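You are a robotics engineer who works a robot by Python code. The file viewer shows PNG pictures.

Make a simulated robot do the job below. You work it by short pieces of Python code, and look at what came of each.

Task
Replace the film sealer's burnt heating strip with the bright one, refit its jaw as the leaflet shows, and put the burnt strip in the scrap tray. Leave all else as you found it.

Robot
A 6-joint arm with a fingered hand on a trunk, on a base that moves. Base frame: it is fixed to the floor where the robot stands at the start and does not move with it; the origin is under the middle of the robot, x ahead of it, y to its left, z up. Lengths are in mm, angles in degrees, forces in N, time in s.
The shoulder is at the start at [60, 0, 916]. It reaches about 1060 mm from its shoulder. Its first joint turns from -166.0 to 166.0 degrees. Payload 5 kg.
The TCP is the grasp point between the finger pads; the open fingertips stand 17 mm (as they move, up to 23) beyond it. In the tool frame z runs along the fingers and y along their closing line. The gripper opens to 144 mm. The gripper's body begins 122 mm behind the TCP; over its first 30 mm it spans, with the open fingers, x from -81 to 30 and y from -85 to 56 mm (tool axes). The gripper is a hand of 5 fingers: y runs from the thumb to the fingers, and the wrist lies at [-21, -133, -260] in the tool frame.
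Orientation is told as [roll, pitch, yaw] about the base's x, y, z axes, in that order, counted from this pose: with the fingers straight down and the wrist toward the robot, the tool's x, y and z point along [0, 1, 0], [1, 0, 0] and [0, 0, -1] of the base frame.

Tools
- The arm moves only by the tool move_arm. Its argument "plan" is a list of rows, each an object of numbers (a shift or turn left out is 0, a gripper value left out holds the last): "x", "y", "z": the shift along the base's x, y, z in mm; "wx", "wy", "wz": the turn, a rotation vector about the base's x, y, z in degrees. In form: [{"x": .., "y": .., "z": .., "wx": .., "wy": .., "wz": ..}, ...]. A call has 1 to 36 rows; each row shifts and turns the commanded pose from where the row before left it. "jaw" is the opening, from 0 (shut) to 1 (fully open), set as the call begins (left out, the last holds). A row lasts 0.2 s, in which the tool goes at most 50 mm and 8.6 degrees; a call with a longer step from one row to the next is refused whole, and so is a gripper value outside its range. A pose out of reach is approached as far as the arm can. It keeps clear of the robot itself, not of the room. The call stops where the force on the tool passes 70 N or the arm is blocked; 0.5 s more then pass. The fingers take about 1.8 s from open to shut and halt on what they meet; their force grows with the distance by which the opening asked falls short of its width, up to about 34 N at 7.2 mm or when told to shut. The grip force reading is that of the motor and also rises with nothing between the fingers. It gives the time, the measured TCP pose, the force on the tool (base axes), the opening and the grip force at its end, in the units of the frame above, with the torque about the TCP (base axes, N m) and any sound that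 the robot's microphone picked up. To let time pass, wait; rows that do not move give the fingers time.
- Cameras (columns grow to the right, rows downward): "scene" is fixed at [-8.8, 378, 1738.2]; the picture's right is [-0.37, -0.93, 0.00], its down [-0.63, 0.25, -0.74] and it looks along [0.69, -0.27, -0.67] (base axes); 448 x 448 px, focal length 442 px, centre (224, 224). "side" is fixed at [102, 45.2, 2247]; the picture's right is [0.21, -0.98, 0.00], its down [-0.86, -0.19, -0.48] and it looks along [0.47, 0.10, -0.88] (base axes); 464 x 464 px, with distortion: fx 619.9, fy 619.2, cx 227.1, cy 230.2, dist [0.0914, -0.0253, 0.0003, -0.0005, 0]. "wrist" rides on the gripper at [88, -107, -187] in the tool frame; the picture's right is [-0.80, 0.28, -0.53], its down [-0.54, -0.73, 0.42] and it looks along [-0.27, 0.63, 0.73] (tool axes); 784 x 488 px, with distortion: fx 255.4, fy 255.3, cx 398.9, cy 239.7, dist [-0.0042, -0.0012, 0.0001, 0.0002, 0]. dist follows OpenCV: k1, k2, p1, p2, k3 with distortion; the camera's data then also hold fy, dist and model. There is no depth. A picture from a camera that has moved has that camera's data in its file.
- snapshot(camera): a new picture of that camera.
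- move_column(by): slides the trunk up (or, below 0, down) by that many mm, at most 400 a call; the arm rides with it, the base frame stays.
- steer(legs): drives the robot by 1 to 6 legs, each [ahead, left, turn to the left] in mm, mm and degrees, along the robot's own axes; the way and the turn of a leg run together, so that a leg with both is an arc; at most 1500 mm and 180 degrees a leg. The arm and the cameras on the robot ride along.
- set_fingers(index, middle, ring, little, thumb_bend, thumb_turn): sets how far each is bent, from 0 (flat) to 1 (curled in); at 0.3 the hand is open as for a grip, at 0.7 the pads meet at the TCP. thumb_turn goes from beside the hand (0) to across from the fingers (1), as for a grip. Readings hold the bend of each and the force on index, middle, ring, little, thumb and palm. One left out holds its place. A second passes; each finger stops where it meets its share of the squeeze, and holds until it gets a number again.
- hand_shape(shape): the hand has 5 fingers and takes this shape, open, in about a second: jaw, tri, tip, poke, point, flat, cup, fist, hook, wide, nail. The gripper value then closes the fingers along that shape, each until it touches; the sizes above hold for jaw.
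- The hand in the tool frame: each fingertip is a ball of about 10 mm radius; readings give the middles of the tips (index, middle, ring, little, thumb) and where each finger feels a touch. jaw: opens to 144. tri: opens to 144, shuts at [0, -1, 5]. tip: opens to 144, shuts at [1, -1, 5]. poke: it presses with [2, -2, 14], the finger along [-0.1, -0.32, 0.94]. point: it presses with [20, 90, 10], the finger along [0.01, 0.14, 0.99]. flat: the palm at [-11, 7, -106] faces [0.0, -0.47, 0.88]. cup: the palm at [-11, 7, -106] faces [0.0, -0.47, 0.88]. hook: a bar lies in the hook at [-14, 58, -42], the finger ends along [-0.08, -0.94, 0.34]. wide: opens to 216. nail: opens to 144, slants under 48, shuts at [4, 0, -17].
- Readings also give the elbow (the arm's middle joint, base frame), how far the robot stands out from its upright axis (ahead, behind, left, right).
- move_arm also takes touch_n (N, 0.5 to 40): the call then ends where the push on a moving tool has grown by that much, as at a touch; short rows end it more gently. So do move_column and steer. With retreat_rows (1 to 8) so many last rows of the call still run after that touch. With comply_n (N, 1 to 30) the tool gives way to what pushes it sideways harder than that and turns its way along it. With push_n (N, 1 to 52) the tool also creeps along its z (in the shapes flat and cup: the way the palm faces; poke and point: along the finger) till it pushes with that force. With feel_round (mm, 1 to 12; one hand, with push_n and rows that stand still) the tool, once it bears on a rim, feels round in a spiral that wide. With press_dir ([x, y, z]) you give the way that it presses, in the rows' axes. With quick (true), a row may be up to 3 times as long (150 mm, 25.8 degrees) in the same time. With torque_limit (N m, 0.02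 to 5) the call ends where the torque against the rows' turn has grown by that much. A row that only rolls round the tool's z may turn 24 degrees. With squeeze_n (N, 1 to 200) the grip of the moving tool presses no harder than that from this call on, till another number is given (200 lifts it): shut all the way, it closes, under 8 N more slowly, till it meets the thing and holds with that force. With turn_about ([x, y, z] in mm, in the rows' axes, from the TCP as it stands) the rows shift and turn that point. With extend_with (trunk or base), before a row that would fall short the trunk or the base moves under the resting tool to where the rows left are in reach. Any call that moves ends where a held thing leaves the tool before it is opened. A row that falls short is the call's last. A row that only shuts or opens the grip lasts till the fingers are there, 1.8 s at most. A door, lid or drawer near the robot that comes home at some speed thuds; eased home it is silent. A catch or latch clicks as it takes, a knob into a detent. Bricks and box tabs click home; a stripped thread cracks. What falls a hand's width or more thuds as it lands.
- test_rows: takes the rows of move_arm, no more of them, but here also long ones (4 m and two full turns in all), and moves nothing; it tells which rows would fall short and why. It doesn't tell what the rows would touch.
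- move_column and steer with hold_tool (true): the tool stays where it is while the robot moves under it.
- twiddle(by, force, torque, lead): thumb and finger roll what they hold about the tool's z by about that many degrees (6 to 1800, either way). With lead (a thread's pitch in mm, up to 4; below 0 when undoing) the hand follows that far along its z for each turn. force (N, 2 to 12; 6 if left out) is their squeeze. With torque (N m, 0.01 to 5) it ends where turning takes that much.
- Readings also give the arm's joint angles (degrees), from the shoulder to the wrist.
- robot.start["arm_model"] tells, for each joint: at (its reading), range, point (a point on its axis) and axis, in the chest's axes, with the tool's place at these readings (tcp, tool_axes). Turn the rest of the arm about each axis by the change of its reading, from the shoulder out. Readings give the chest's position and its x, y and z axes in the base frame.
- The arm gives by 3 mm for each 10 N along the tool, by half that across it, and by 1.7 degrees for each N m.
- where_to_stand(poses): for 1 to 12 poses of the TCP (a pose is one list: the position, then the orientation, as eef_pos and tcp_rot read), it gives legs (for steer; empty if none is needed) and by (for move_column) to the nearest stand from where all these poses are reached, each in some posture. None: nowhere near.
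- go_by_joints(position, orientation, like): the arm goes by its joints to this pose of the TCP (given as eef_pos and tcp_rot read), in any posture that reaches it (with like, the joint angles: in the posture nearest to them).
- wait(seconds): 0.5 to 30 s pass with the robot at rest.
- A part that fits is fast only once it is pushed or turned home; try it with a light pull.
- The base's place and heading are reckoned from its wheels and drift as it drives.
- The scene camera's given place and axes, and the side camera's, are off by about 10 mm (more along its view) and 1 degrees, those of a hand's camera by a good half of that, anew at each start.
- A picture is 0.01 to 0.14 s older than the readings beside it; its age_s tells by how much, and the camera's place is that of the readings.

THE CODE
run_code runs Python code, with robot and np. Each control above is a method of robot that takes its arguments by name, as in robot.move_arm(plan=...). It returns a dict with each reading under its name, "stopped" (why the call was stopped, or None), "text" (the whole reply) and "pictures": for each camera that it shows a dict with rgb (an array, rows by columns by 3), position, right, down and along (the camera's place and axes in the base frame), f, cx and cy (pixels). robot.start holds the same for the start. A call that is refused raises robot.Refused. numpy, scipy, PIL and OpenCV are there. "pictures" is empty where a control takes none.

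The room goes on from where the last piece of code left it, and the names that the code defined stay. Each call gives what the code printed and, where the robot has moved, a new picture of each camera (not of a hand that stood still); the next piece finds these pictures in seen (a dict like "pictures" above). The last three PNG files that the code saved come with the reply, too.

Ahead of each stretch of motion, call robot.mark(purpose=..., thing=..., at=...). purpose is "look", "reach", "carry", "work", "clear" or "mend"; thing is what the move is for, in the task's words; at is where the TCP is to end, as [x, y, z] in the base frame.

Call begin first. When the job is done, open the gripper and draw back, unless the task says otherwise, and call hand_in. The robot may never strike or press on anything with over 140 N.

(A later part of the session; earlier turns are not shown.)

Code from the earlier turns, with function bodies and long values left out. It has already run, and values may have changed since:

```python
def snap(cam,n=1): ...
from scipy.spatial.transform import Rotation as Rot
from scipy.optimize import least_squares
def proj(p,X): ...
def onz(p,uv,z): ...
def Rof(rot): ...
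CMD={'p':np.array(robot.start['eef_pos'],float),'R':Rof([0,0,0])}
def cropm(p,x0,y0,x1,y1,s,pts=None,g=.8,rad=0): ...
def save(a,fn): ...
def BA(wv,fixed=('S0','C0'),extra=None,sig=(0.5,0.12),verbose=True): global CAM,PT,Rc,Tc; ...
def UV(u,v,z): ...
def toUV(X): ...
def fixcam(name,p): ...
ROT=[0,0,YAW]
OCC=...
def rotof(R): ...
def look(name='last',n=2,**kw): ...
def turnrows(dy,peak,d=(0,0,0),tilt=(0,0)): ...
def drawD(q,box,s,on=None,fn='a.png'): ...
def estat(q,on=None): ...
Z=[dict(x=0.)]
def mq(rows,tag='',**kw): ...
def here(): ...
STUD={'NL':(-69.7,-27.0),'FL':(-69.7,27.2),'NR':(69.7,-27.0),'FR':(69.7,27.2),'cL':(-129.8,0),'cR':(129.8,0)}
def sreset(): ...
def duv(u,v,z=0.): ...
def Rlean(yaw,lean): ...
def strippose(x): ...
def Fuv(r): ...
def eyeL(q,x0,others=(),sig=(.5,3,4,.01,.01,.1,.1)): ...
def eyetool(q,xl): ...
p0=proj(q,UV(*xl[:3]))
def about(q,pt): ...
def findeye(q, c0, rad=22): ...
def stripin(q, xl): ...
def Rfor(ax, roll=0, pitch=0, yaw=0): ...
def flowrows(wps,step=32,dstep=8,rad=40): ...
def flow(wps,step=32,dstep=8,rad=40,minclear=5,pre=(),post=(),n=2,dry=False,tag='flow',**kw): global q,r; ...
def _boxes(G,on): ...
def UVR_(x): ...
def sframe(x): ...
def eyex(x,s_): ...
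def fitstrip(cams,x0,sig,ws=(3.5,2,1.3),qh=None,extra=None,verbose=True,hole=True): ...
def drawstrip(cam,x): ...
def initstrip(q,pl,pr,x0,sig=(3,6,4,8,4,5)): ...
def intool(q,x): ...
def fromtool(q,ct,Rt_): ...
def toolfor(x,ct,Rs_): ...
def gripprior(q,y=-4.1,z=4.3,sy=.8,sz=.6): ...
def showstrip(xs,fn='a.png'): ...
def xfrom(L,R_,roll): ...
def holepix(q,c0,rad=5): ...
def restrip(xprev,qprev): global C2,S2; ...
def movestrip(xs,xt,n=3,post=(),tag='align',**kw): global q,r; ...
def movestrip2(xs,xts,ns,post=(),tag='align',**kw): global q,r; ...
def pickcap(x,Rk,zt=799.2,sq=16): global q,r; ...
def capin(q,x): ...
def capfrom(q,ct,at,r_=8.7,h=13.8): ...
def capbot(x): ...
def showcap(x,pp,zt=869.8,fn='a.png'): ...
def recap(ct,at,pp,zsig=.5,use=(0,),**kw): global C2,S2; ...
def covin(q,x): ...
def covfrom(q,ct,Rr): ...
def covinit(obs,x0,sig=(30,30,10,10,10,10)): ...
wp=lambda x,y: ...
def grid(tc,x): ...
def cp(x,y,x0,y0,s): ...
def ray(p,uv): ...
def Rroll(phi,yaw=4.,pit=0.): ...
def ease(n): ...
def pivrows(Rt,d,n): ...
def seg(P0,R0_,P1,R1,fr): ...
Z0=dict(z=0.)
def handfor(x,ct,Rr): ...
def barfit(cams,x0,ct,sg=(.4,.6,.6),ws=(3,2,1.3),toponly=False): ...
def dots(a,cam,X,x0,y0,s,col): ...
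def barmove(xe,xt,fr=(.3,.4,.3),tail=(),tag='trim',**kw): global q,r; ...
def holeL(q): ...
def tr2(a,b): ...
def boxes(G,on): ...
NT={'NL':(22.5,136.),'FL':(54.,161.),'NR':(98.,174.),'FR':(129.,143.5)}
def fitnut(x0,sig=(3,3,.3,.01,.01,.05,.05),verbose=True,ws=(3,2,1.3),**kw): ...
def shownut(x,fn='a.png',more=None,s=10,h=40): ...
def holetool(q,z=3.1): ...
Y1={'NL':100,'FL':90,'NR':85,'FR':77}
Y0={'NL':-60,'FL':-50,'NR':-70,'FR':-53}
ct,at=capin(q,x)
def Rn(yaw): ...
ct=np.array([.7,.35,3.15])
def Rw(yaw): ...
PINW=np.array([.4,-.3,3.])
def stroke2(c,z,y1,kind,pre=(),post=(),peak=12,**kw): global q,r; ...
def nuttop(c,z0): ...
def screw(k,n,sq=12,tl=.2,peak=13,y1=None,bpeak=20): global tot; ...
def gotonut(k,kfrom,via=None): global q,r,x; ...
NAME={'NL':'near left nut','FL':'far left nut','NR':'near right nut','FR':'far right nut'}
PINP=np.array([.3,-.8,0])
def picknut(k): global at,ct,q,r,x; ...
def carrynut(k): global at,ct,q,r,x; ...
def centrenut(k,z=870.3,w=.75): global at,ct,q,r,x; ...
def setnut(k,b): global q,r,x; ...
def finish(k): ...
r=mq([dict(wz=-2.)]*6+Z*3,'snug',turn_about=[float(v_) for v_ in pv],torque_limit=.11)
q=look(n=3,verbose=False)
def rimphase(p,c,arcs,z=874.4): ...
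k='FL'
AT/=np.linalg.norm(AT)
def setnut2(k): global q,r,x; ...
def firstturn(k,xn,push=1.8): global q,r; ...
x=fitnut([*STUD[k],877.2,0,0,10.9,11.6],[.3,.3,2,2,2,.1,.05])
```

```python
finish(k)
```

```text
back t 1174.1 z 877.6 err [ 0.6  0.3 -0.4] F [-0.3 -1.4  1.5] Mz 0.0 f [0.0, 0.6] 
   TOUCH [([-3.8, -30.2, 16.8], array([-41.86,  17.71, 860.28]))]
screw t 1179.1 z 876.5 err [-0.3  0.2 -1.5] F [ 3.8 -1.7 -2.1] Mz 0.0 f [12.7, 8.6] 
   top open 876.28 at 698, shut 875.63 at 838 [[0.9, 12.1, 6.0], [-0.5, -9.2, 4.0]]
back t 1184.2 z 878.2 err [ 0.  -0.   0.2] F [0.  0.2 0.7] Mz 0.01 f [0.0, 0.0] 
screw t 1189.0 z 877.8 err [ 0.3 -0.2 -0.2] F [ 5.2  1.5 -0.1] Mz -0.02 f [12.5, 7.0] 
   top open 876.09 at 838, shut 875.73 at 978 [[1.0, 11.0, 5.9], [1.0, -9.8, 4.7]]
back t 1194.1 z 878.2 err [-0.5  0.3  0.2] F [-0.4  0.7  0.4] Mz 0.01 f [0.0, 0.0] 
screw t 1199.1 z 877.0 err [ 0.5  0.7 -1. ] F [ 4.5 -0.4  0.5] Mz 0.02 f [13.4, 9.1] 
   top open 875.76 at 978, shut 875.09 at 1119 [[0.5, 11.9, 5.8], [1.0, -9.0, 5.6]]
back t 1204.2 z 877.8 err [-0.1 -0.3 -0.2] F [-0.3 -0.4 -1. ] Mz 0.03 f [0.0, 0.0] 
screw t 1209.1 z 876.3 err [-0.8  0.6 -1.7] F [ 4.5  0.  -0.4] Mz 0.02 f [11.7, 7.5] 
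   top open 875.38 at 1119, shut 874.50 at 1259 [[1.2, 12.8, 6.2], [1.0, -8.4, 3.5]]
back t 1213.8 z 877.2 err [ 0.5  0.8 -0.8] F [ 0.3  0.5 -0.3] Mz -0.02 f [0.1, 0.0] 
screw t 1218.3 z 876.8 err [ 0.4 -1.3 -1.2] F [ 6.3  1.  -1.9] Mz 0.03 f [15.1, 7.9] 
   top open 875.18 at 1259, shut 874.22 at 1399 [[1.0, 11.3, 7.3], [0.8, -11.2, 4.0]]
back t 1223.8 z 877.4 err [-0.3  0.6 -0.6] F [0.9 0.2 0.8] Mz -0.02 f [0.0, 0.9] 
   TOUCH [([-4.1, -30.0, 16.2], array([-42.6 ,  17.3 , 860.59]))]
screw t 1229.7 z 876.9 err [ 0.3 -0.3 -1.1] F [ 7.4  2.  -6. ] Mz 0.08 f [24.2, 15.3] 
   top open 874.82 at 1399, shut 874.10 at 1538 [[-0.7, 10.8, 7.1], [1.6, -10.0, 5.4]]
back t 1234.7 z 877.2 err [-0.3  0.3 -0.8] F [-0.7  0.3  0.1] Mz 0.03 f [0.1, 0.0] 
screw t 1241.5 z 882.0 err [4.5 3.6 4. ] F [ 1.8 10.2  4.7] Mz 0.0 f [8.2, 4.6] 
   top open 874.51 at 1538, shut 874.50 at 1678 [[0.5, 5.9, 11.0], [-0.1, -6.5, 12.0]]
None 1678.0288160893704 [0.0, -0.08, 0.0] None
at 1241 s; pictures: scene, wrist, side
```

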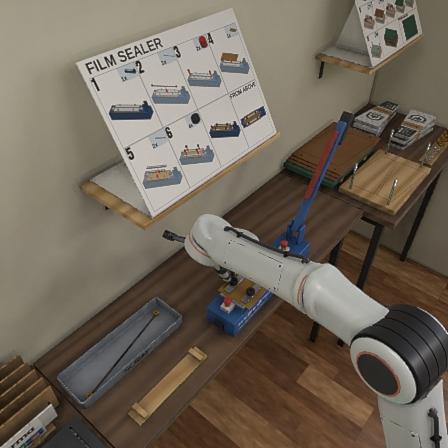

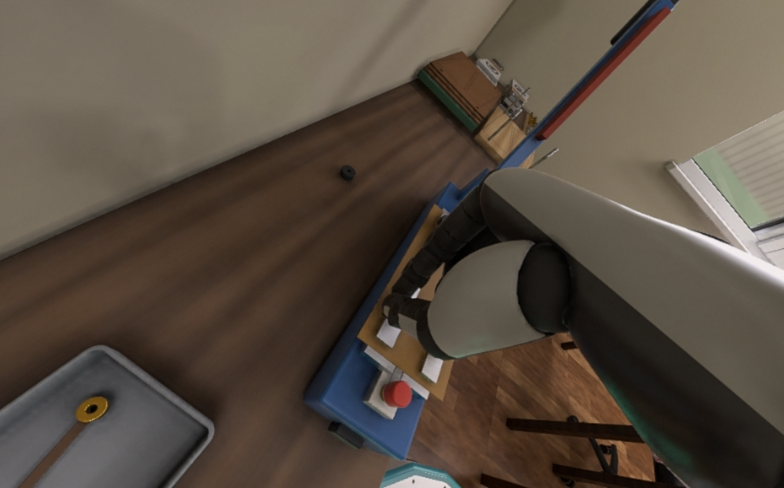

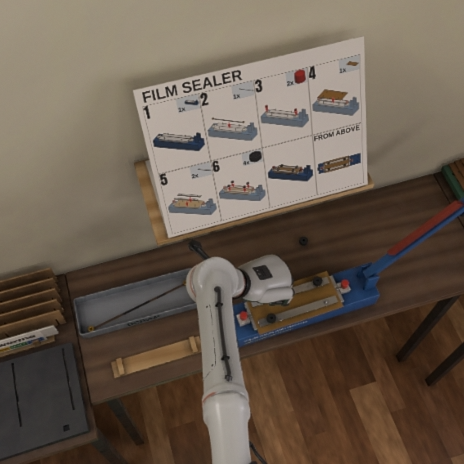

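```python
print(r['text'][:700])
robot.mark(purpose='mend',thing=NAME[k],at=[float(v_) for v_ in r['eef_pos']])
r=mq([dict(z=1.5),dict(z=1.5),Z0,Z0],'open',jaw=.25);print(r.get('touch'))
q=look(n=3)
C=fixcam('C0',snap('scene',4));S=fixcam('S0',snap('side',4))
a=cropm(CAM['C0'],195,215,325,345,5);b=cropm(C,195,215,325,345,5);save(np.hstack([a,b]),'a.png')
a=cropm(CAM['S0'],220,255,390,350,6);b=cropm(S,220,255,390,350,6);save(np.vstack([a,b]),'b.png')
drawD(q,(290,160,520,470),3.2,fn='c.png')
```

```text
t: 1241.5
eef_pos: [691.3, 79.3, 884.5]
tcp_rot: [0.4, -1.6, -49.7]
wrist_force: [9.8, 3.4, 4.7]
moment: [0.0, -0.08, 0.0]
opening: 3.9
finger_force: 5.3
shape: tip
bend: [0.69, 0.95, 0.97, 0.98, 0.72, 1.0]
finger forces: [8.2, 0.1, 0.1, 0.0, 4.6, 0.1]
fingertips: [[1.1, 10.4, 5.2], [-13.8, -5.2, -71.7], [-35.0, -10.2, -82.8], [-50.6, -10.0, -91.1], [4.9, -8.3, 4.2]]
touch: [[0.5, 5.9, 11.0], -, -, -, [-0.1, -6.5, 12.0]]
joint angles: [-18.1, 18.2, 0.0, 91.0, -61.0, 71.7, 65.6]
elbow: [200.6, 45.6, 1240.5]
joints allow a turn about the tool's z of: [70.0, -50.0]
trunk travel left (down, up): [-325.0, 265.0]
robot x, y, heading: [-0.9, 0.9, 0.3]
stands out: [747.0, 319.0, 319.0, 319.0]
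chest 
open t 1242.7 uv [-72.73  27.27 883.3 ] [-0.1, -1.2, -49.9] F [2.   0.71 1.68] M [-0.01, -0.01, 0.0] open 40.4 None []
None
  track uv [-70.97  28.55 880.6 ] rot [ -0.52  -1.12 -49.85] vs read [ 1.97 -0.92 -2.7 ] n 130 mad 0.29 out 0.26
at 1243 s; pictures: scene, wrist, side, a.png, b.png, c.png
```

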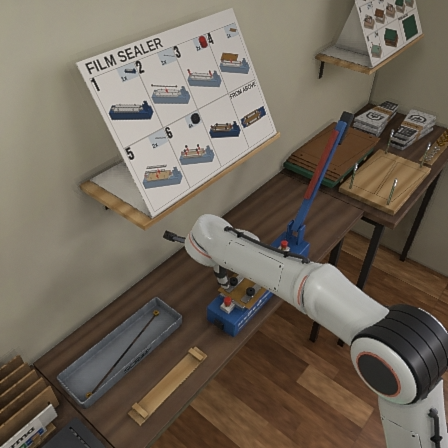

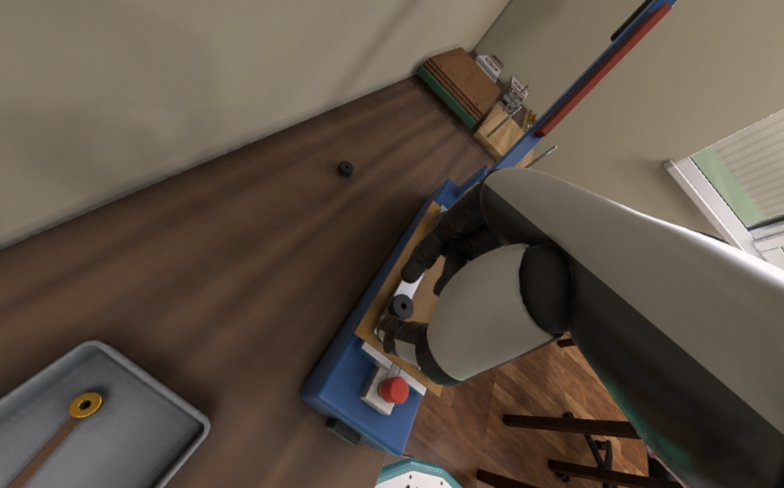

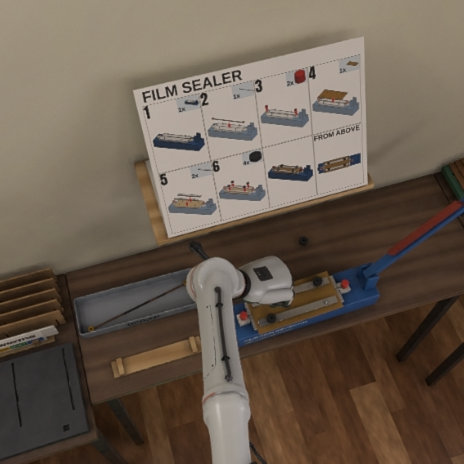

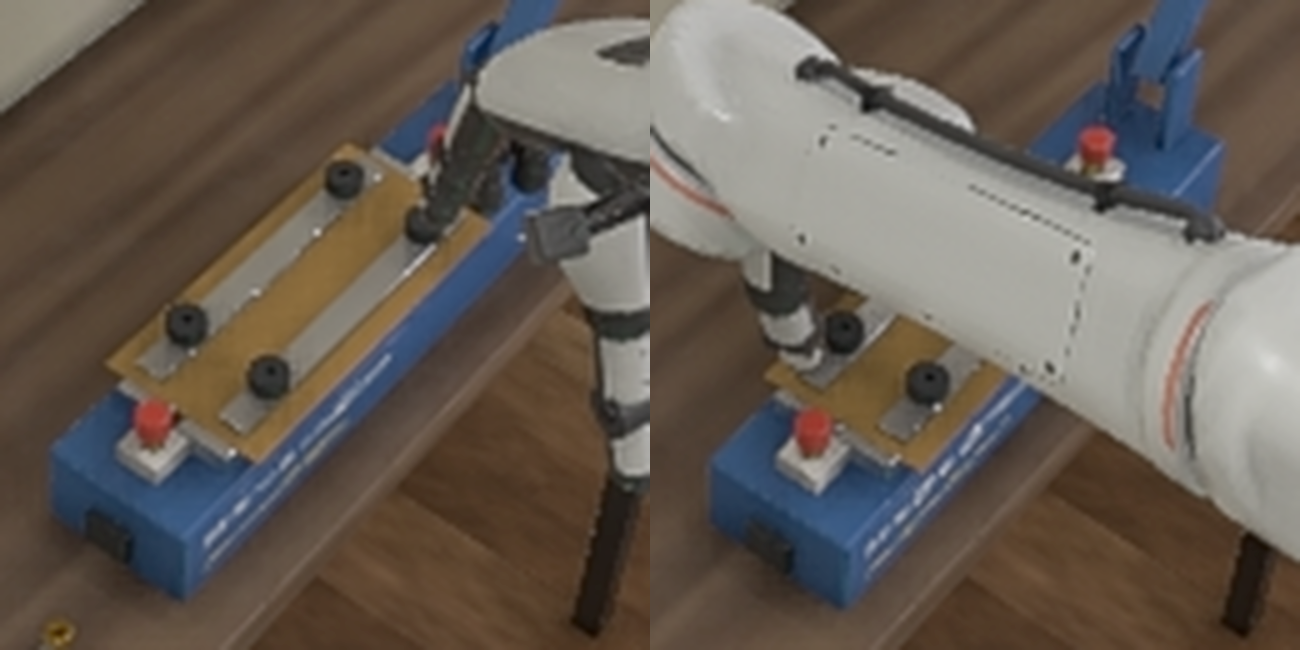

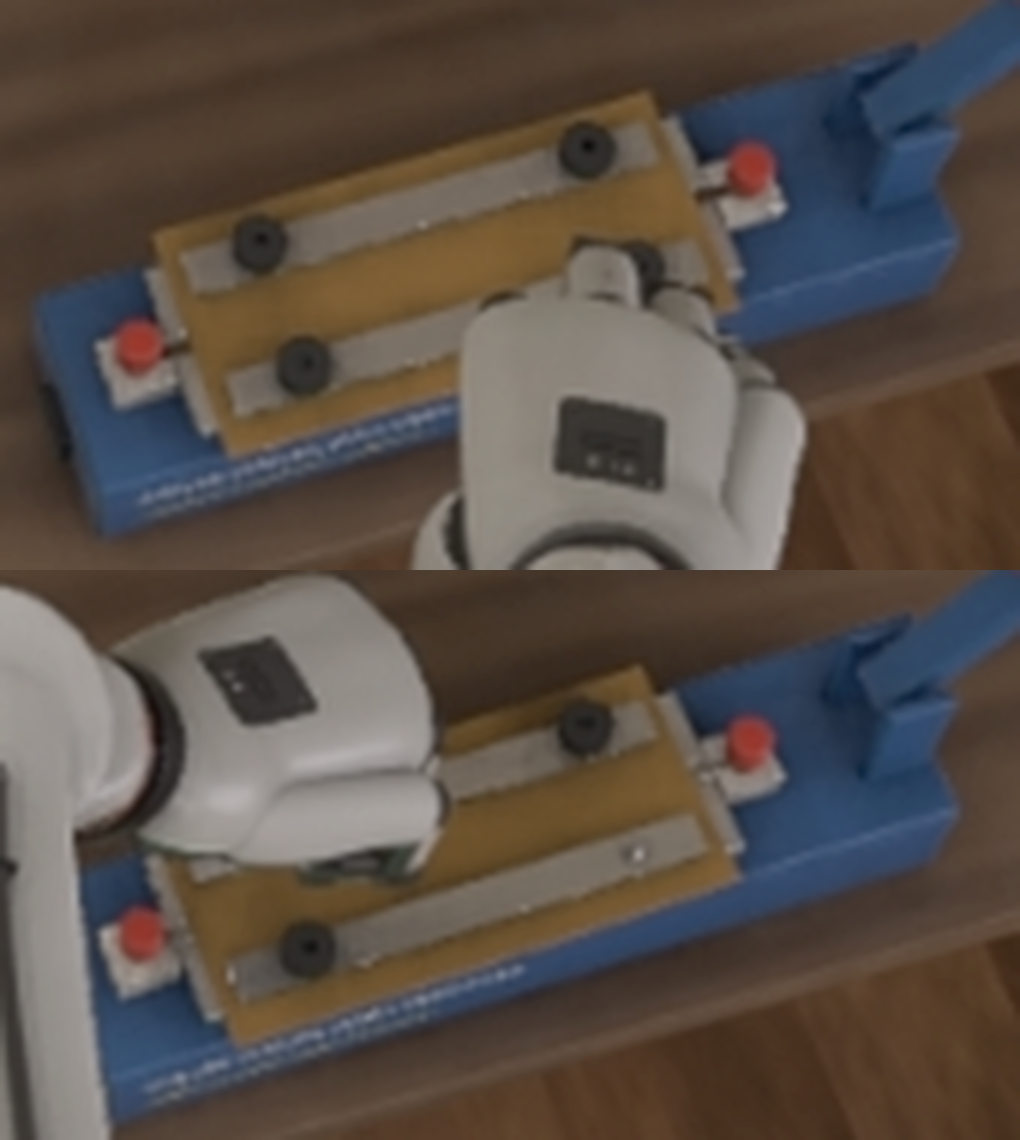

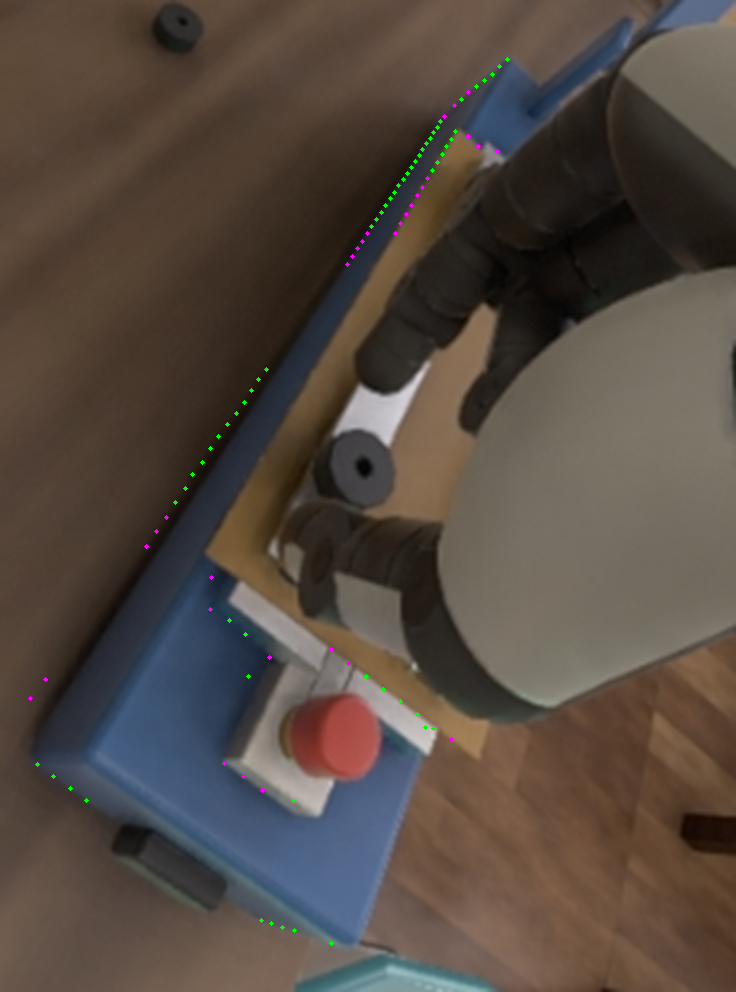

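```python
_boxes_prev2=boxes
SP=np.array([-1.,-4.4,1.2])
SEALB=('base','jaw','termL','termR','cover','barN','barF')
def R2(t): t=np.radians(t);return np.array([[np.cos(t),-np.sin(t)],[np.sin(t),np.cos(t)]])
def boxes(G,on):
    B=_boxes_prev2(G,on)
    for k_ in SEALB:
        if k_ in B:
            lo,hi,th,pv_,rad=B[k_];th2=th+SP[2];s=np.r_[R2(-th2)@SP[:2],0];B[k_]=(np.array(lo)+s,np.array(hi)+s,th2,(0,0),rad)
    return B
def S2W(p): return R2(SP[2])@np.array(p[:2])+SP[:2]
def ccent(cam,X,kind,rad=7):
    p=proj(cam,X);x0,y0=np.round(p).astype(int)-rad;im=cam['rgb'][y0:y0+2*rad+1,x0:x0+2*rad+1].astype(float)
    w_=np.clip(im[...,0]-1.6*im[...,1]-10,0,40) if kind=='cap' else np.clip(70-im.max(2),0,15)
    yy,xx=np.mgrid[:2*rad+1,:2*rad+1];w_=w_*(np.hypot(xx-rad,yy-rad)<=rad);return np.array([x0+(w_*xx).sum()/w_.sum(),y0+(w_*yy).sum()/w_.sum()])
obs=[]
for c0_,c1_,L_ in((CAM['S0'],S,[((-129.8,.4),'cap'),((130.6,.5),'cap'),((-69.6,-26.5),'nut'),((70.2,27.8),'nut')]),(CAM['C0'],C,[((-129.8,.4),'cap'),((-69.6,-26.5),'nut')])):
    for p_,kd in L_:
        a=toUV(onz(c0_,ccent(c0_,UV(*p_,869),kd),869));b=toUV(onz(c1_,ccent(c1_,UV(*S2W(p_),869),kd),869));print(p_,kd,(b-a).round(2));obs.append((np.array(p_),(b-a)[:2]))
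SP=least_squares(lambda s:np.concatenate([R2(s[2])@p_+s[:2]-p_-d_ for p_,d_ in obs]),SP).x;print(SP)
q=look(n=3);estat(q)
```

```text
(-129.8, 0.4) cap [-1.33 -7.34  0.  ]
(130.6, 0.5) cap [-1.29 -1.53  0.  ]
(-69.6, -26.5) nut [-0.9  -5.79  0.  ]
(70.2, 27.8) nut [-3.26 -2.48  0.  ]
(-129.8, 0.4) cap [-1.09 -7.15  0.  ]
(-69.6, -26.5) nut [-0.81 -5.56  0.  ]
[-1.54 -4.22  1.31]
  track uv [-73.2   27.71 882.08] rot [ -0.53  -1.13 -49.86] vs read [ 0.15  0.63 -1.22] n 168 mad 0.09 out 0.07
('base', 0, 1, 0) 60 -0.07 0.06 | ('base', 1, 0, 0) 4 -0.29 0.05 | ('base', 1, 1, 1) 3 0.27 0.03 | ('base', 2, 0, 0) 6 0.18 0.11 | ('base', 2, 1, 1) 8 -0.13 0.33 | ('cover', 0, 0, 1) 1 0.21 0.0 | ('cover', 0, 1, 0) 33 0.09 0.24 | ('cover', 1, 0, 0) 6 0.74 0.44 | ('cover', 1, 1, 1) 2 0.35 0.02 | ('jaw', 0, 0, 1) 1 0.57 0.0 | ('jaw', 1, 0, 0) 4 -0.14 0.51 | ('rest', 0, 1, 0) 1 -1.5 0.0 | ('table', 0, 1, 1) 35 0.04 0.1 | ('termL', 1, 0, 0) 3 1.35 0.04 | ('termL', 2, 0, 0) 1 -0.9 0.0 |
at 1243 s; pictures: none, as the robot has not moved
```

```python
STUD0=dict(STUD)
for k_ in STUD: STUD[k_]=tuple(S2W(STUD0[k_]))
OCC0={k_:(list(a),list(b)) for k_,(a,b) in OCC.items()}
for k_,(lo,hi) in OCC0.items():
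    if k_[:3] in('stu','eye','nut','swi','pos'):
        c_=(np.array(lo[:2])+hi[:2])/2;d_=np.r_[S2W(c_)-c_,0];OCC[k_]=((np.array(lo)+d_).tolist(),(np.array(hi)+d_).tolist())
q=look(n=3)
x=fitnut([*STUD[k],874.3,0,0,10.9,11.6],[2,2,.05,.02,.02,.1,.05]);print(STUD[k])
xa=x.copy()
robot.mark(purpose='mend',thing=NAME[k],at=[float(v_) for v_ in UV(*STUD[k],875.3)])
LEAN=2.
here();c=UV(*STUD[k],0);tg=np.r_[c[:2],0]-Rw(70)@PINW;tg[2]=875.6
d=tg-CMD['p'];rows=turnrows(70-rotof(q['Rt'])[2],18,d=[d[0],d[1],0]);n_=len(rows)
tl=Rot.from_matrix(Rw(rotof(q['Rt'])[2])@q['Rt'].T).as_rotvec(degrees=True);rows[0]['wx']+=float(tl[0]);rows[0]['wy']+=float(tl[1])
for w_,e_ in zip(rows[-5:],(.15,.25,.25,.2,.15)): w_['z']+=float(d[2]*e_)
print([round(w_['wz']) for w_ in rows],d)
r=mq(rows,'back',jaw=.215);q=look(n=3);print(r.get('touch'))
x=fitnut([*STUD[k],874.3,0,0,10.9,11.6],[2,2,.05,.02,.02,.1,.05]);print('in tool',capin(q,x)[0]);shownut(x)
```

```text
track uv [-73.13  27.77 882.29] rot [ -0.56  -1.09 -49.84] vs read [ 0.25  0.59 -1.01] n 177 mad 0.1 out 0.07
  cap [-72.08  22.42 874.3   -0.     0.    10.9   11.6 ] [(34, np.float64(0.19))]
(np.float64(-71.96296904818242), np.float64(21.973912883408865))
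[3, 9, 13, 16, 18, 18, 16, 13, 9, 3] [-3.75 -3.7  -6.18]
back t 1245.7 uv [-70.87  21.99 876.8 ] [0.4, -1.9, 70.0] F [ 0.1  0.  -1.2] M [0.0, -0.02, -0.01] open 27.5 None []
  track uv [-71.59  21.87 877.56] rot [ 0.44 -1.74 70.05] vs read [-0.46  0.56  0.76] n 242 mad 0.11 out 0.02
None
  cap [-71.28  22.24 874.3   -0.    -0.    10.93  11.6 ] [(39, np.float64(0.12))]
in tool [-0.5  -0.02  3.25]
at 1246 s; pictures: scene, wrist, side, a.png
```

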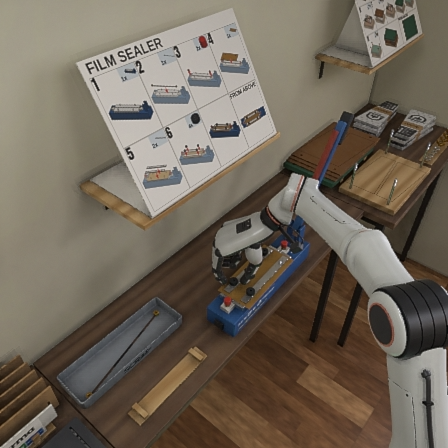

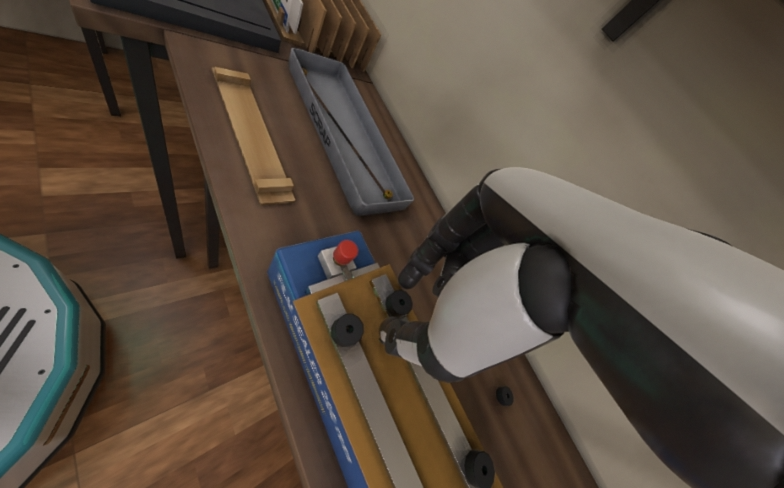

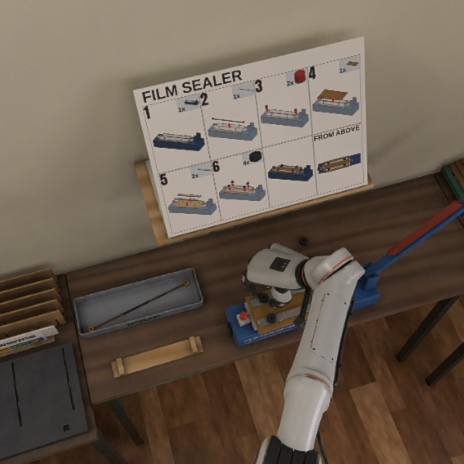

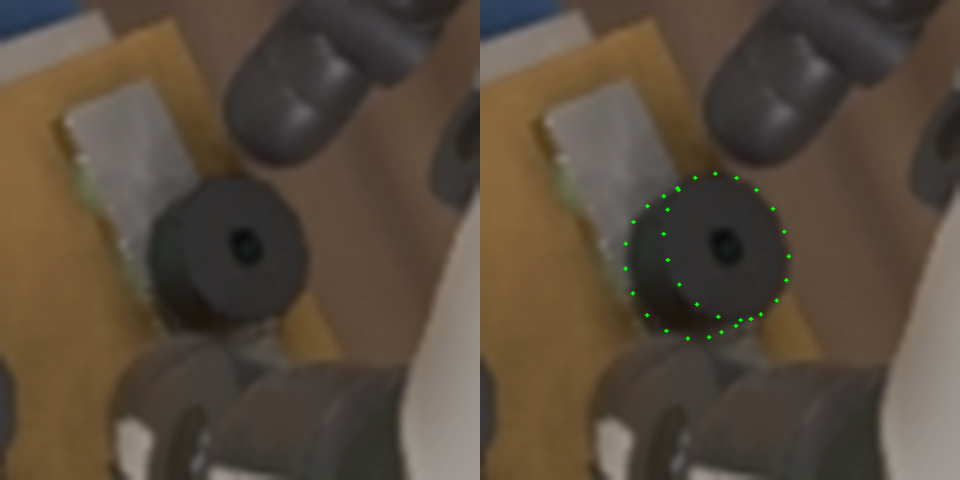

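```python
STUD[k]=(-71.6,22.3)
def snug(k,dy=-80,ztcp=875.4,tl=.2):
    global r,q
    c=UV(*STUD[k],0);tg=np.r_[c[:2],0]-q['Rt']@np.array([.4,-.1,3.]);tg[2]=ztcp;d=tg-q['P']
    if np.linalg.norm(d)>.8:
        r=mq([dict(x=float(d[0]*e),y=float(d[1]*e),z=float(d[2]*e)) for e in(.6,.4)],'sink',touch_n=3);q=look(n=2,verbose=False)
    print(toUV(q['P']),r.get('touch'));y0=rotof(q['Rt'])[2];c[2]=872
    r=mq(Z+turnrows(dy,6),'snug',jaw=0,squeeze_n=20,turn_about=[float(v_) for v_ in c-q['P']],torque_limit=tl);q=look(n=3)
    print('turned',y0-rotof(q['Rt'])[2],r['finger forces'][::4],r.get('touch'),Fuv(r));return y0-rotof(q['Rt'])[2]
robot.mark(purpose='work',thing=NAME[k],at=[float(v_) for v_ in UV(*STUD[k],875.4)])
snug(k)
```

```text
sink t 1246.6 uv [-70.65  23.01 874.  ] [0.6, -1.8, 69.8] F [ 0.3  0.1 -1.2] M [0.01, -0.05, 0.01] open 27.5 None []
[-71.88  23.17 875.42] None
snug t 1249.6 uv [-72.8   22.84 875.4 ] [1.1, -2.1, 51.0] F [-1.7  1.9 -0.3] M [0.01, 0.07, 0.21] open 12.7 stopped in row 8: the torque grew by the amount asked; the commanded pose is now the measured one ['stopped in row 8: the torque grew by the amount asked; the commanded pose is now the measured one']
  track uv [-73.51  22.84 874.96] rot [ 1.1  -2.02 51.22] vs read [-0.35  0.61 -0.44] n 268 mad 0.13 out 0.06
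turned 18.725873941393438 [22.4, 21.3] [[-1.5, 9.6, 5.4], None, None, None, [-1.6, -12.9, 3.5]] [-2.49 -0.55 -0.3 ]
at 1250 s; pictures: scene, wrist, side
```

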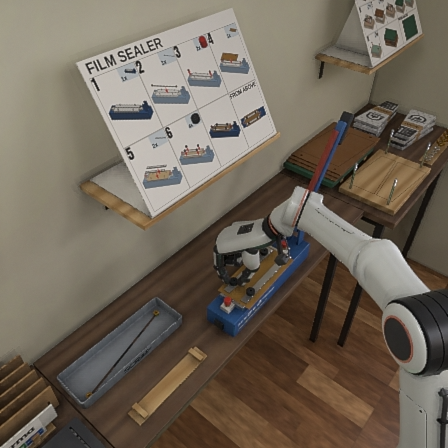

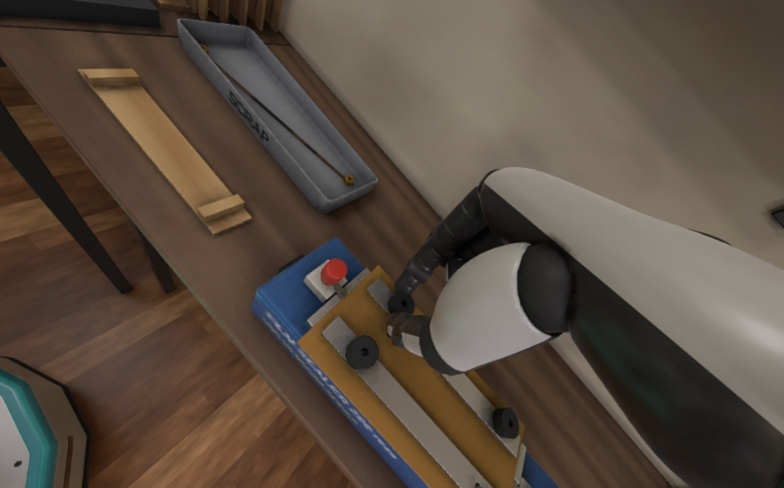

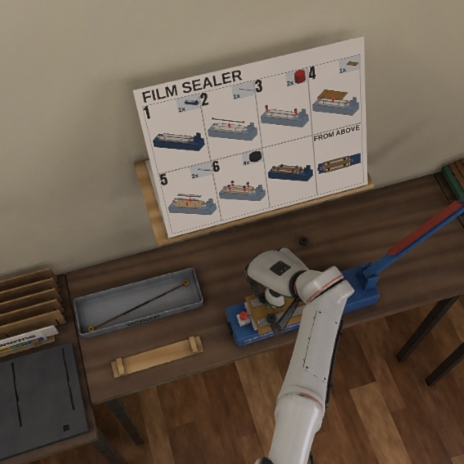

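```python
c=UV(*STUD[k],872);y0=rotof(q['Rt'])[2]
r=mq([dict(wz=-w_) for w_ in(2,4,4,4,4,2)]+Z*2,'snug',turn_about=[float(v_) for v_ in c-q['P']],torque_limit=.08);q=look(n=2)
print('turned',y0-rotof(q['Rt'])[2],r['finger forces'][::4],r.get('touch'),Fuv(r))
```

```text
snug t 1251.7 uv [-71.99  23.07 874.2 ] [0.8, -2.2, 31.8] F [ 0.55  0.53 -0.69] M [0.01, 0.01, 0.3] open 14.0 stopped in row 8: the torque grew by the amount asked; the commanded pose is now the measured one ['stopped in row 8: the torque grew by the amount asked; the commanded pose is now the measured one']
  track uv [-72.    23.69 874.7 ] rot [ 0.89 -2.02 32.06] vs read [0.53 0.31 0.5 ] n 264 mad 0.17 out 0.05
turned 19.16107838364357 [23.3, 23.1] [[-0.6, 8.8, 5.1], None, None, None, [0.4, -12.8, 4.6]] [-0.19  0.74 -0.69]
at 1252 s; pictures: scene, wrist, side
```

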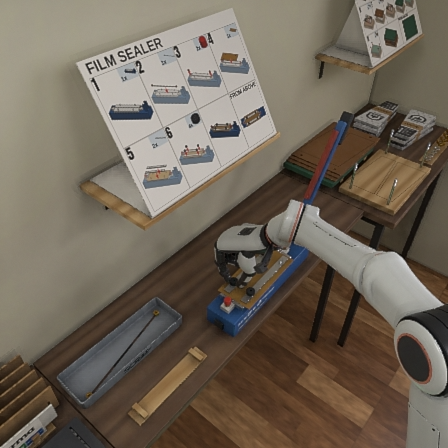

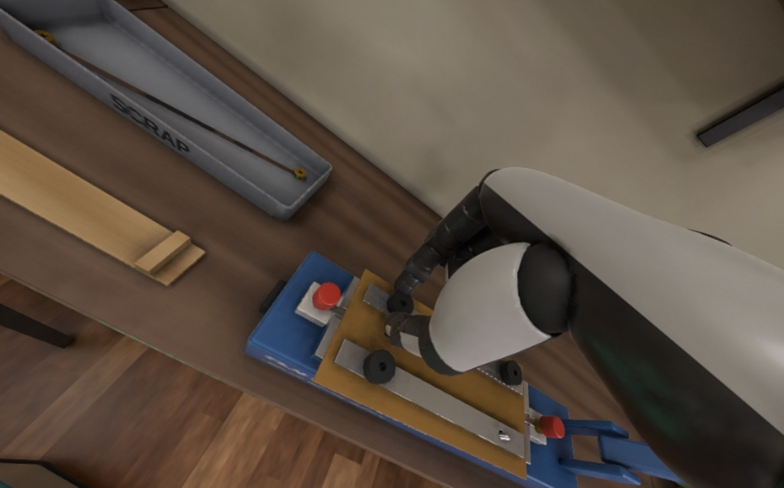

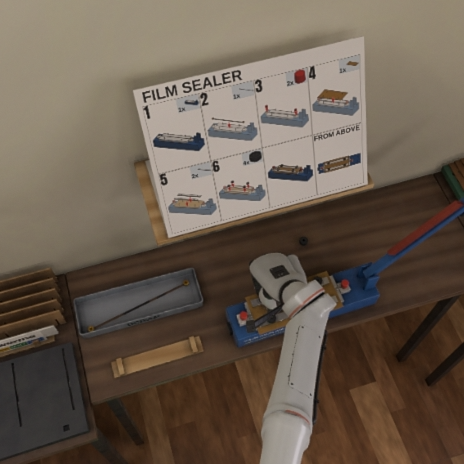

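```python
OCC['nutFL']=([-83,11,860],[-60,34,875])
x_=fitnut([*STUD['NL'],874.3,0,0,10.9,11.6],[2,2,.05,.02,.02,.1,.05]);print(STUD['NL'])
save(cropm(q,485,418,525,455,14,proj(q,[UV(*STUD['NR'],z) for z in(860,868)])),'b.png')
k='NR';gotonut(k,'FL')
```

```text
cap [-69.89 -32.22 874.3   -0.    -0.    10.99  11.59] [(48, np.float64(0.18))]
(np.float64(-70.51877595058899), np.float64(-32.307246889544246))
off t 1253.8 uv [-72.22  22.86 898.9 ] [0.8, -2.1, 31.5] F [ 0.2 -0.2 -0.5] M [-0.01, -0.01, 0.0] open 32.6 None []
rows 13 clear {'shelf': 2, 'leaf': 27, 'wall': 30, 'jaw': 37}
Traceback (most recent call last):
  File "code258", line 4, in <module>
    k='NR';gotonut(k,'FL')
           ~~~~~~~^^^^^^^^
  File "code238", line 10, in gotonut
    r=flow(wps,step=32,rad=30,minclear=3,squeeze_n=9,n=3)
  File "code124", line 21, in flow
    assert all(d>=minclear for d in m.values()),'too close'
           ~~~^^^^^^^^^^^^^^^^^^^^^^^^^^^^^^^^^
AssertionError: too close
at 1254 s; pictures: scene, wrist, side, b.png
```

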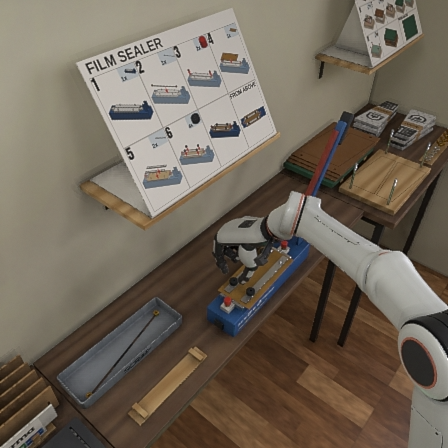

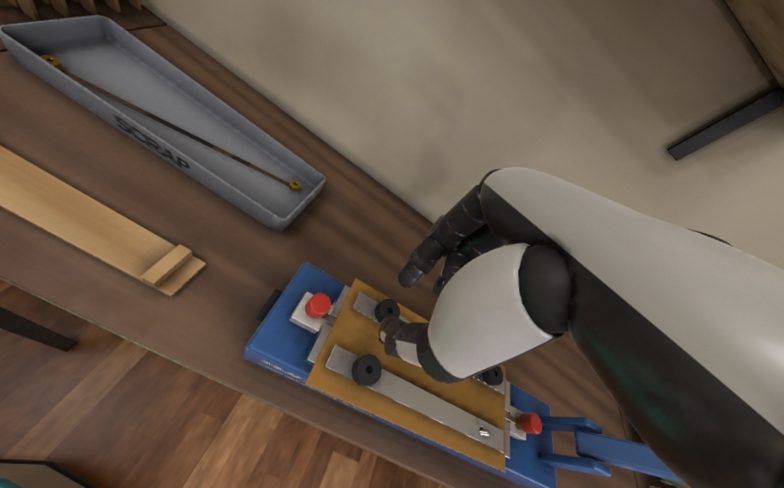

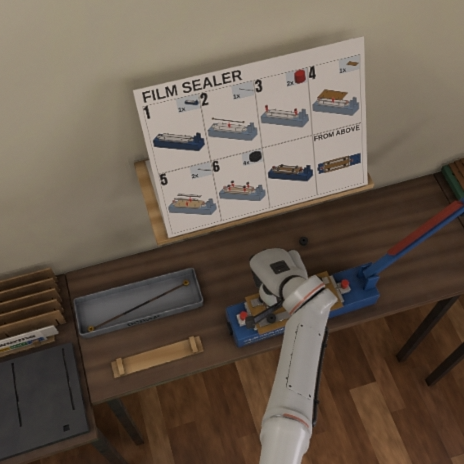

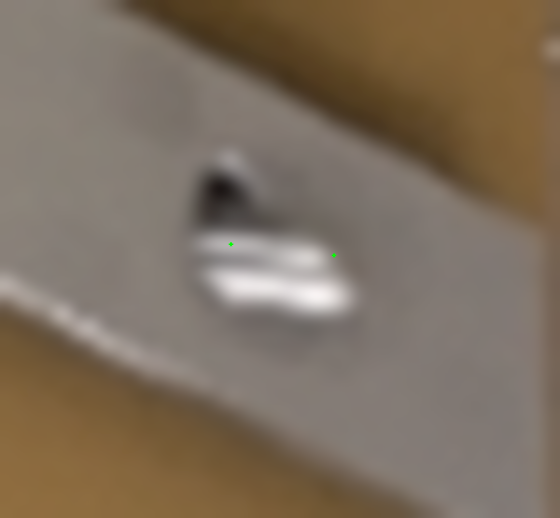

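```python
q=look(n=3);estat(q);print();CAM['NRv']=q
c=proj(q,UV(*STUD['NR'],864)).astype(int)
save(cropm(q,c[0]-20,c[1]-18,c[0]+20,c[1]+18,14,proj(q,[UV(*STUD['NR'],z) for z in(860,868)])),'b.png');print(c,STUD['NR'])
Rk=Rof(ROT);tg=UV(*NT[k],815)-Rk@PINP;t_=toUV(tg)
wps=[(UV(25,100,897),Rk),(UV(75,142,846),Rk),(UV(t_[0],t_[1],826),Rk),(tg,Rk)]
r=flow(wps,step=32,rad=25,minclear=5,squeeze_n=9,n=3)
x=fitnut([*NT[k],794.6,0,0,10.95,11.6]);print((UV(*x[:3])-q['P'])@q['Rt']);shownut(x)
```

```text
track uv [-72.63  23.39 899.23] rot [ 0.86 -2.01 31.58] vs read [0.26 0.62 0.33] n 302 mad 0.17 out 0.06
('base', 0, 0, 0) 53 0.03 0.32 | ('base', 0, 1, 1) 20 -0.16 0.14 | ('base', 1, 0, 1) 14 -0.15 0.12 | ('base', 1, 1, 1) 1 -0.07 0.0 | ('cover', 0, 0, 0) 34 0.0 0.48 | ('cover', 0, 1, 1) 9 -0.45 0.14 | ('cover', 1, 0, 0) 15 0.3 0.2 | ('cover', 1, 1, 1) 14 0.12 0.44 | ('jaw', 0, 1, 1) 3 0.47 0.65 | ('jaw', 1, 1, 1) 11 -0.41 0.45 | ('jaw', 2, 0, 1) 1 -1.01 0.0 | ('rest', 0, 0, 0) 11 0.08 0.11 | ('rest', 0, 1, 1) 16 0.14 0.13 | ('table', 0, 0, 0) 24 -0.19 0.4 | ('table', 0, 1, 1) 28 -0.05 0.08 | ('termL', 0, 0, 0) 3 -0.34 0.06 | ('termL', 1, 0, 0) 3 0.49 0.08 | ('termL', 2, 0, 1) 1 0.93 0.0 | ('termL', 2, 1, 0) 1 -0.49 0.0 | ('termR', 0, 0, 0) 1 -0.31 0.0 | ('termR', 2, 1, 0) 1 -0.58 0.0 | ('tray', 0, 1, 1) 30 0.07 0.08 | ('tray', 1, 0, 1) 8 -0.05 0.08 | 
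[484 431] (np.float64(69.14454348534515), np.float64(-29.10612144117195))
rows 12 clear {'shelf': 12, 'leaf': 37, 'wall': 30, 'jaw': 28}
flow t 1256.7 uv [ 99.99 175.24 815.5 ] [-0.1, -0.2, 29.0] F [ 1.  -0.3 -0.1] M [0.04, 0.02, -0.02] open 32.6 None []
  track uv [100.04 176.12 814.11] rot [-0.2   0.08 29.12] vs read [ 0.79  0.39 -1.39] n 43 mad 0.05 out 0.02
      err uv [ 1.74  1.32 -0.89]
  cap [ 98.75 176.21 794.54  -0.    -0.    10.92  11.59] [(36, np.float64(0.25))]
[ 1.36  0.11 19.57]
at 1257 s; pictures: scene, wrist, side, b.png, a.png
```

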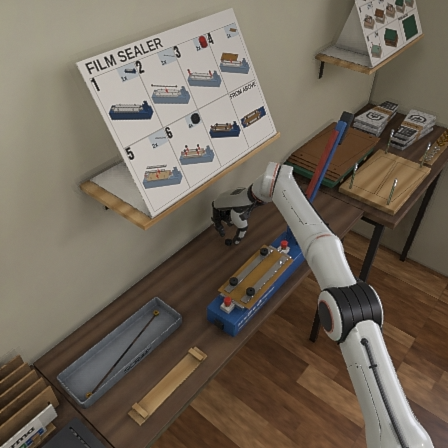

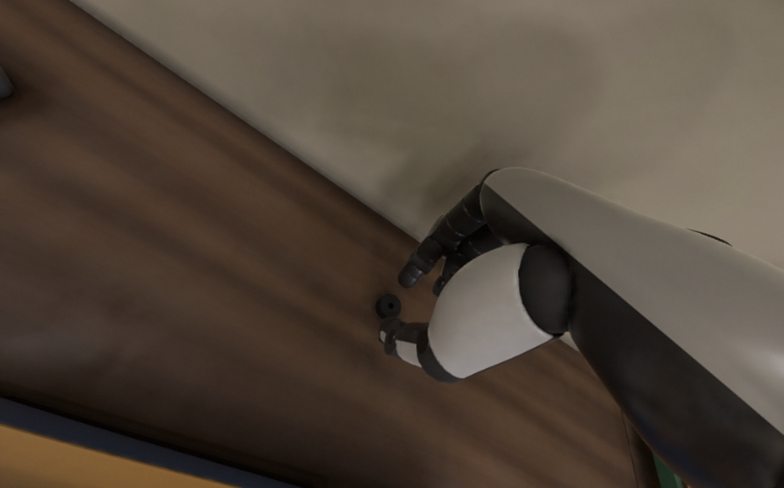

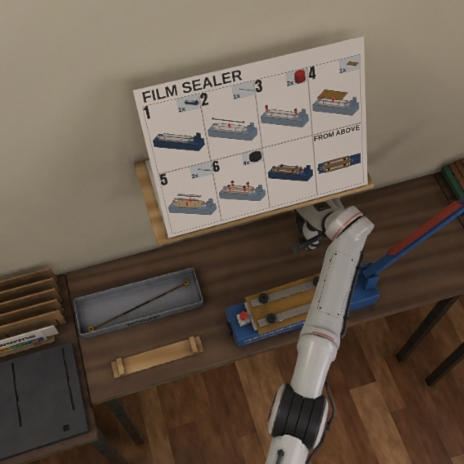

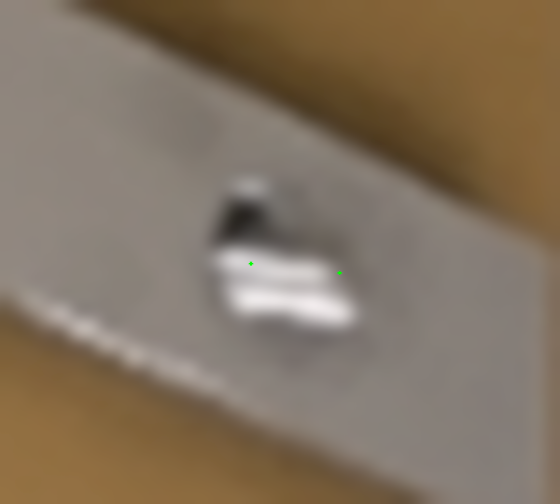

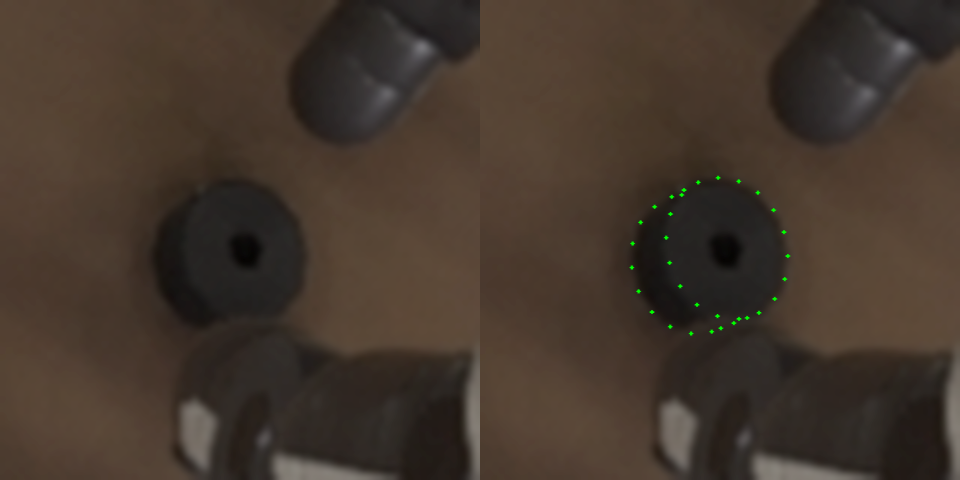

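```python
STUD['NR']=(69.3,-29.3)
picknut(k)
robot.mark(purpose='carry',thing=NAME[k],at=[float(v_) for v_ in UV(*STUD[k],880.5)])
p0=toUV(q['P']);Rk=Rn(Y1[k]);tg=UV(*STUD[k],874.)-Rk@(ct-11.6*AT);t_=toUV(tg)
wps=[(UV(p0[0],p0[1]-2,820),q['Rt']),(UV(92,143,846),q['Rt']),(UV(84,98,901),Rof([0,0,35])),(UV(t_[0]+1,t_[1]+10,904),Rn(Y1[k]-4)),(tg,Rk)]
r=flow(wps,step=28,rad=25,minclear=5,n=3);print(r['finger forces'][::4],r.get('touch'))
x=fitnut(capfrom(q,ct,AT,10.95,11.6),[2,2,.3,3,3,.1,.05]);ct,at=capin(q,x);print('in tool',ct,at,'bottom',capbot(x))
shownut(x,more=[UV(*STUD[k],z) for z in(860,868)])
xf=fitnut([*STUD['FR'],874.3,0,0,10.9,11.6],[2,2,.05,.02,.02,.1,.05]);print(STUD['FR']);estat(q)
```

```text
down t 1258.3 uv [ 99.86 176.23 800.3 ] [-0.2, -0.2, 29.0] F [-0.3  0.6  0.3] M [0.0, -0.02, 0.01] open 32.6 None []
  cap [100.69 175.46 794.53  -0.    -0.    10.92  11.58] [(38, np.float64(0.22))]
nut in tool [-0.7   0.37  5.91] None
Traceback (most recent call last):
  File "code260", line 2, in <module>
    picknut(k)
    ~~~~~~~^^^
  File "code239", line 8, in picknut
    assert abs(e[0]-.3)<2.5 and abs(e[1])<4 and 1.5<e[2]<5.5
           ^^^^^^^^^^^^^^^^^^^^^^^^^^^^^^^^^^^^^^^^^^^^^^^^^
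AssertionError
at 1258 s; pictures: scene, wrist, side
```

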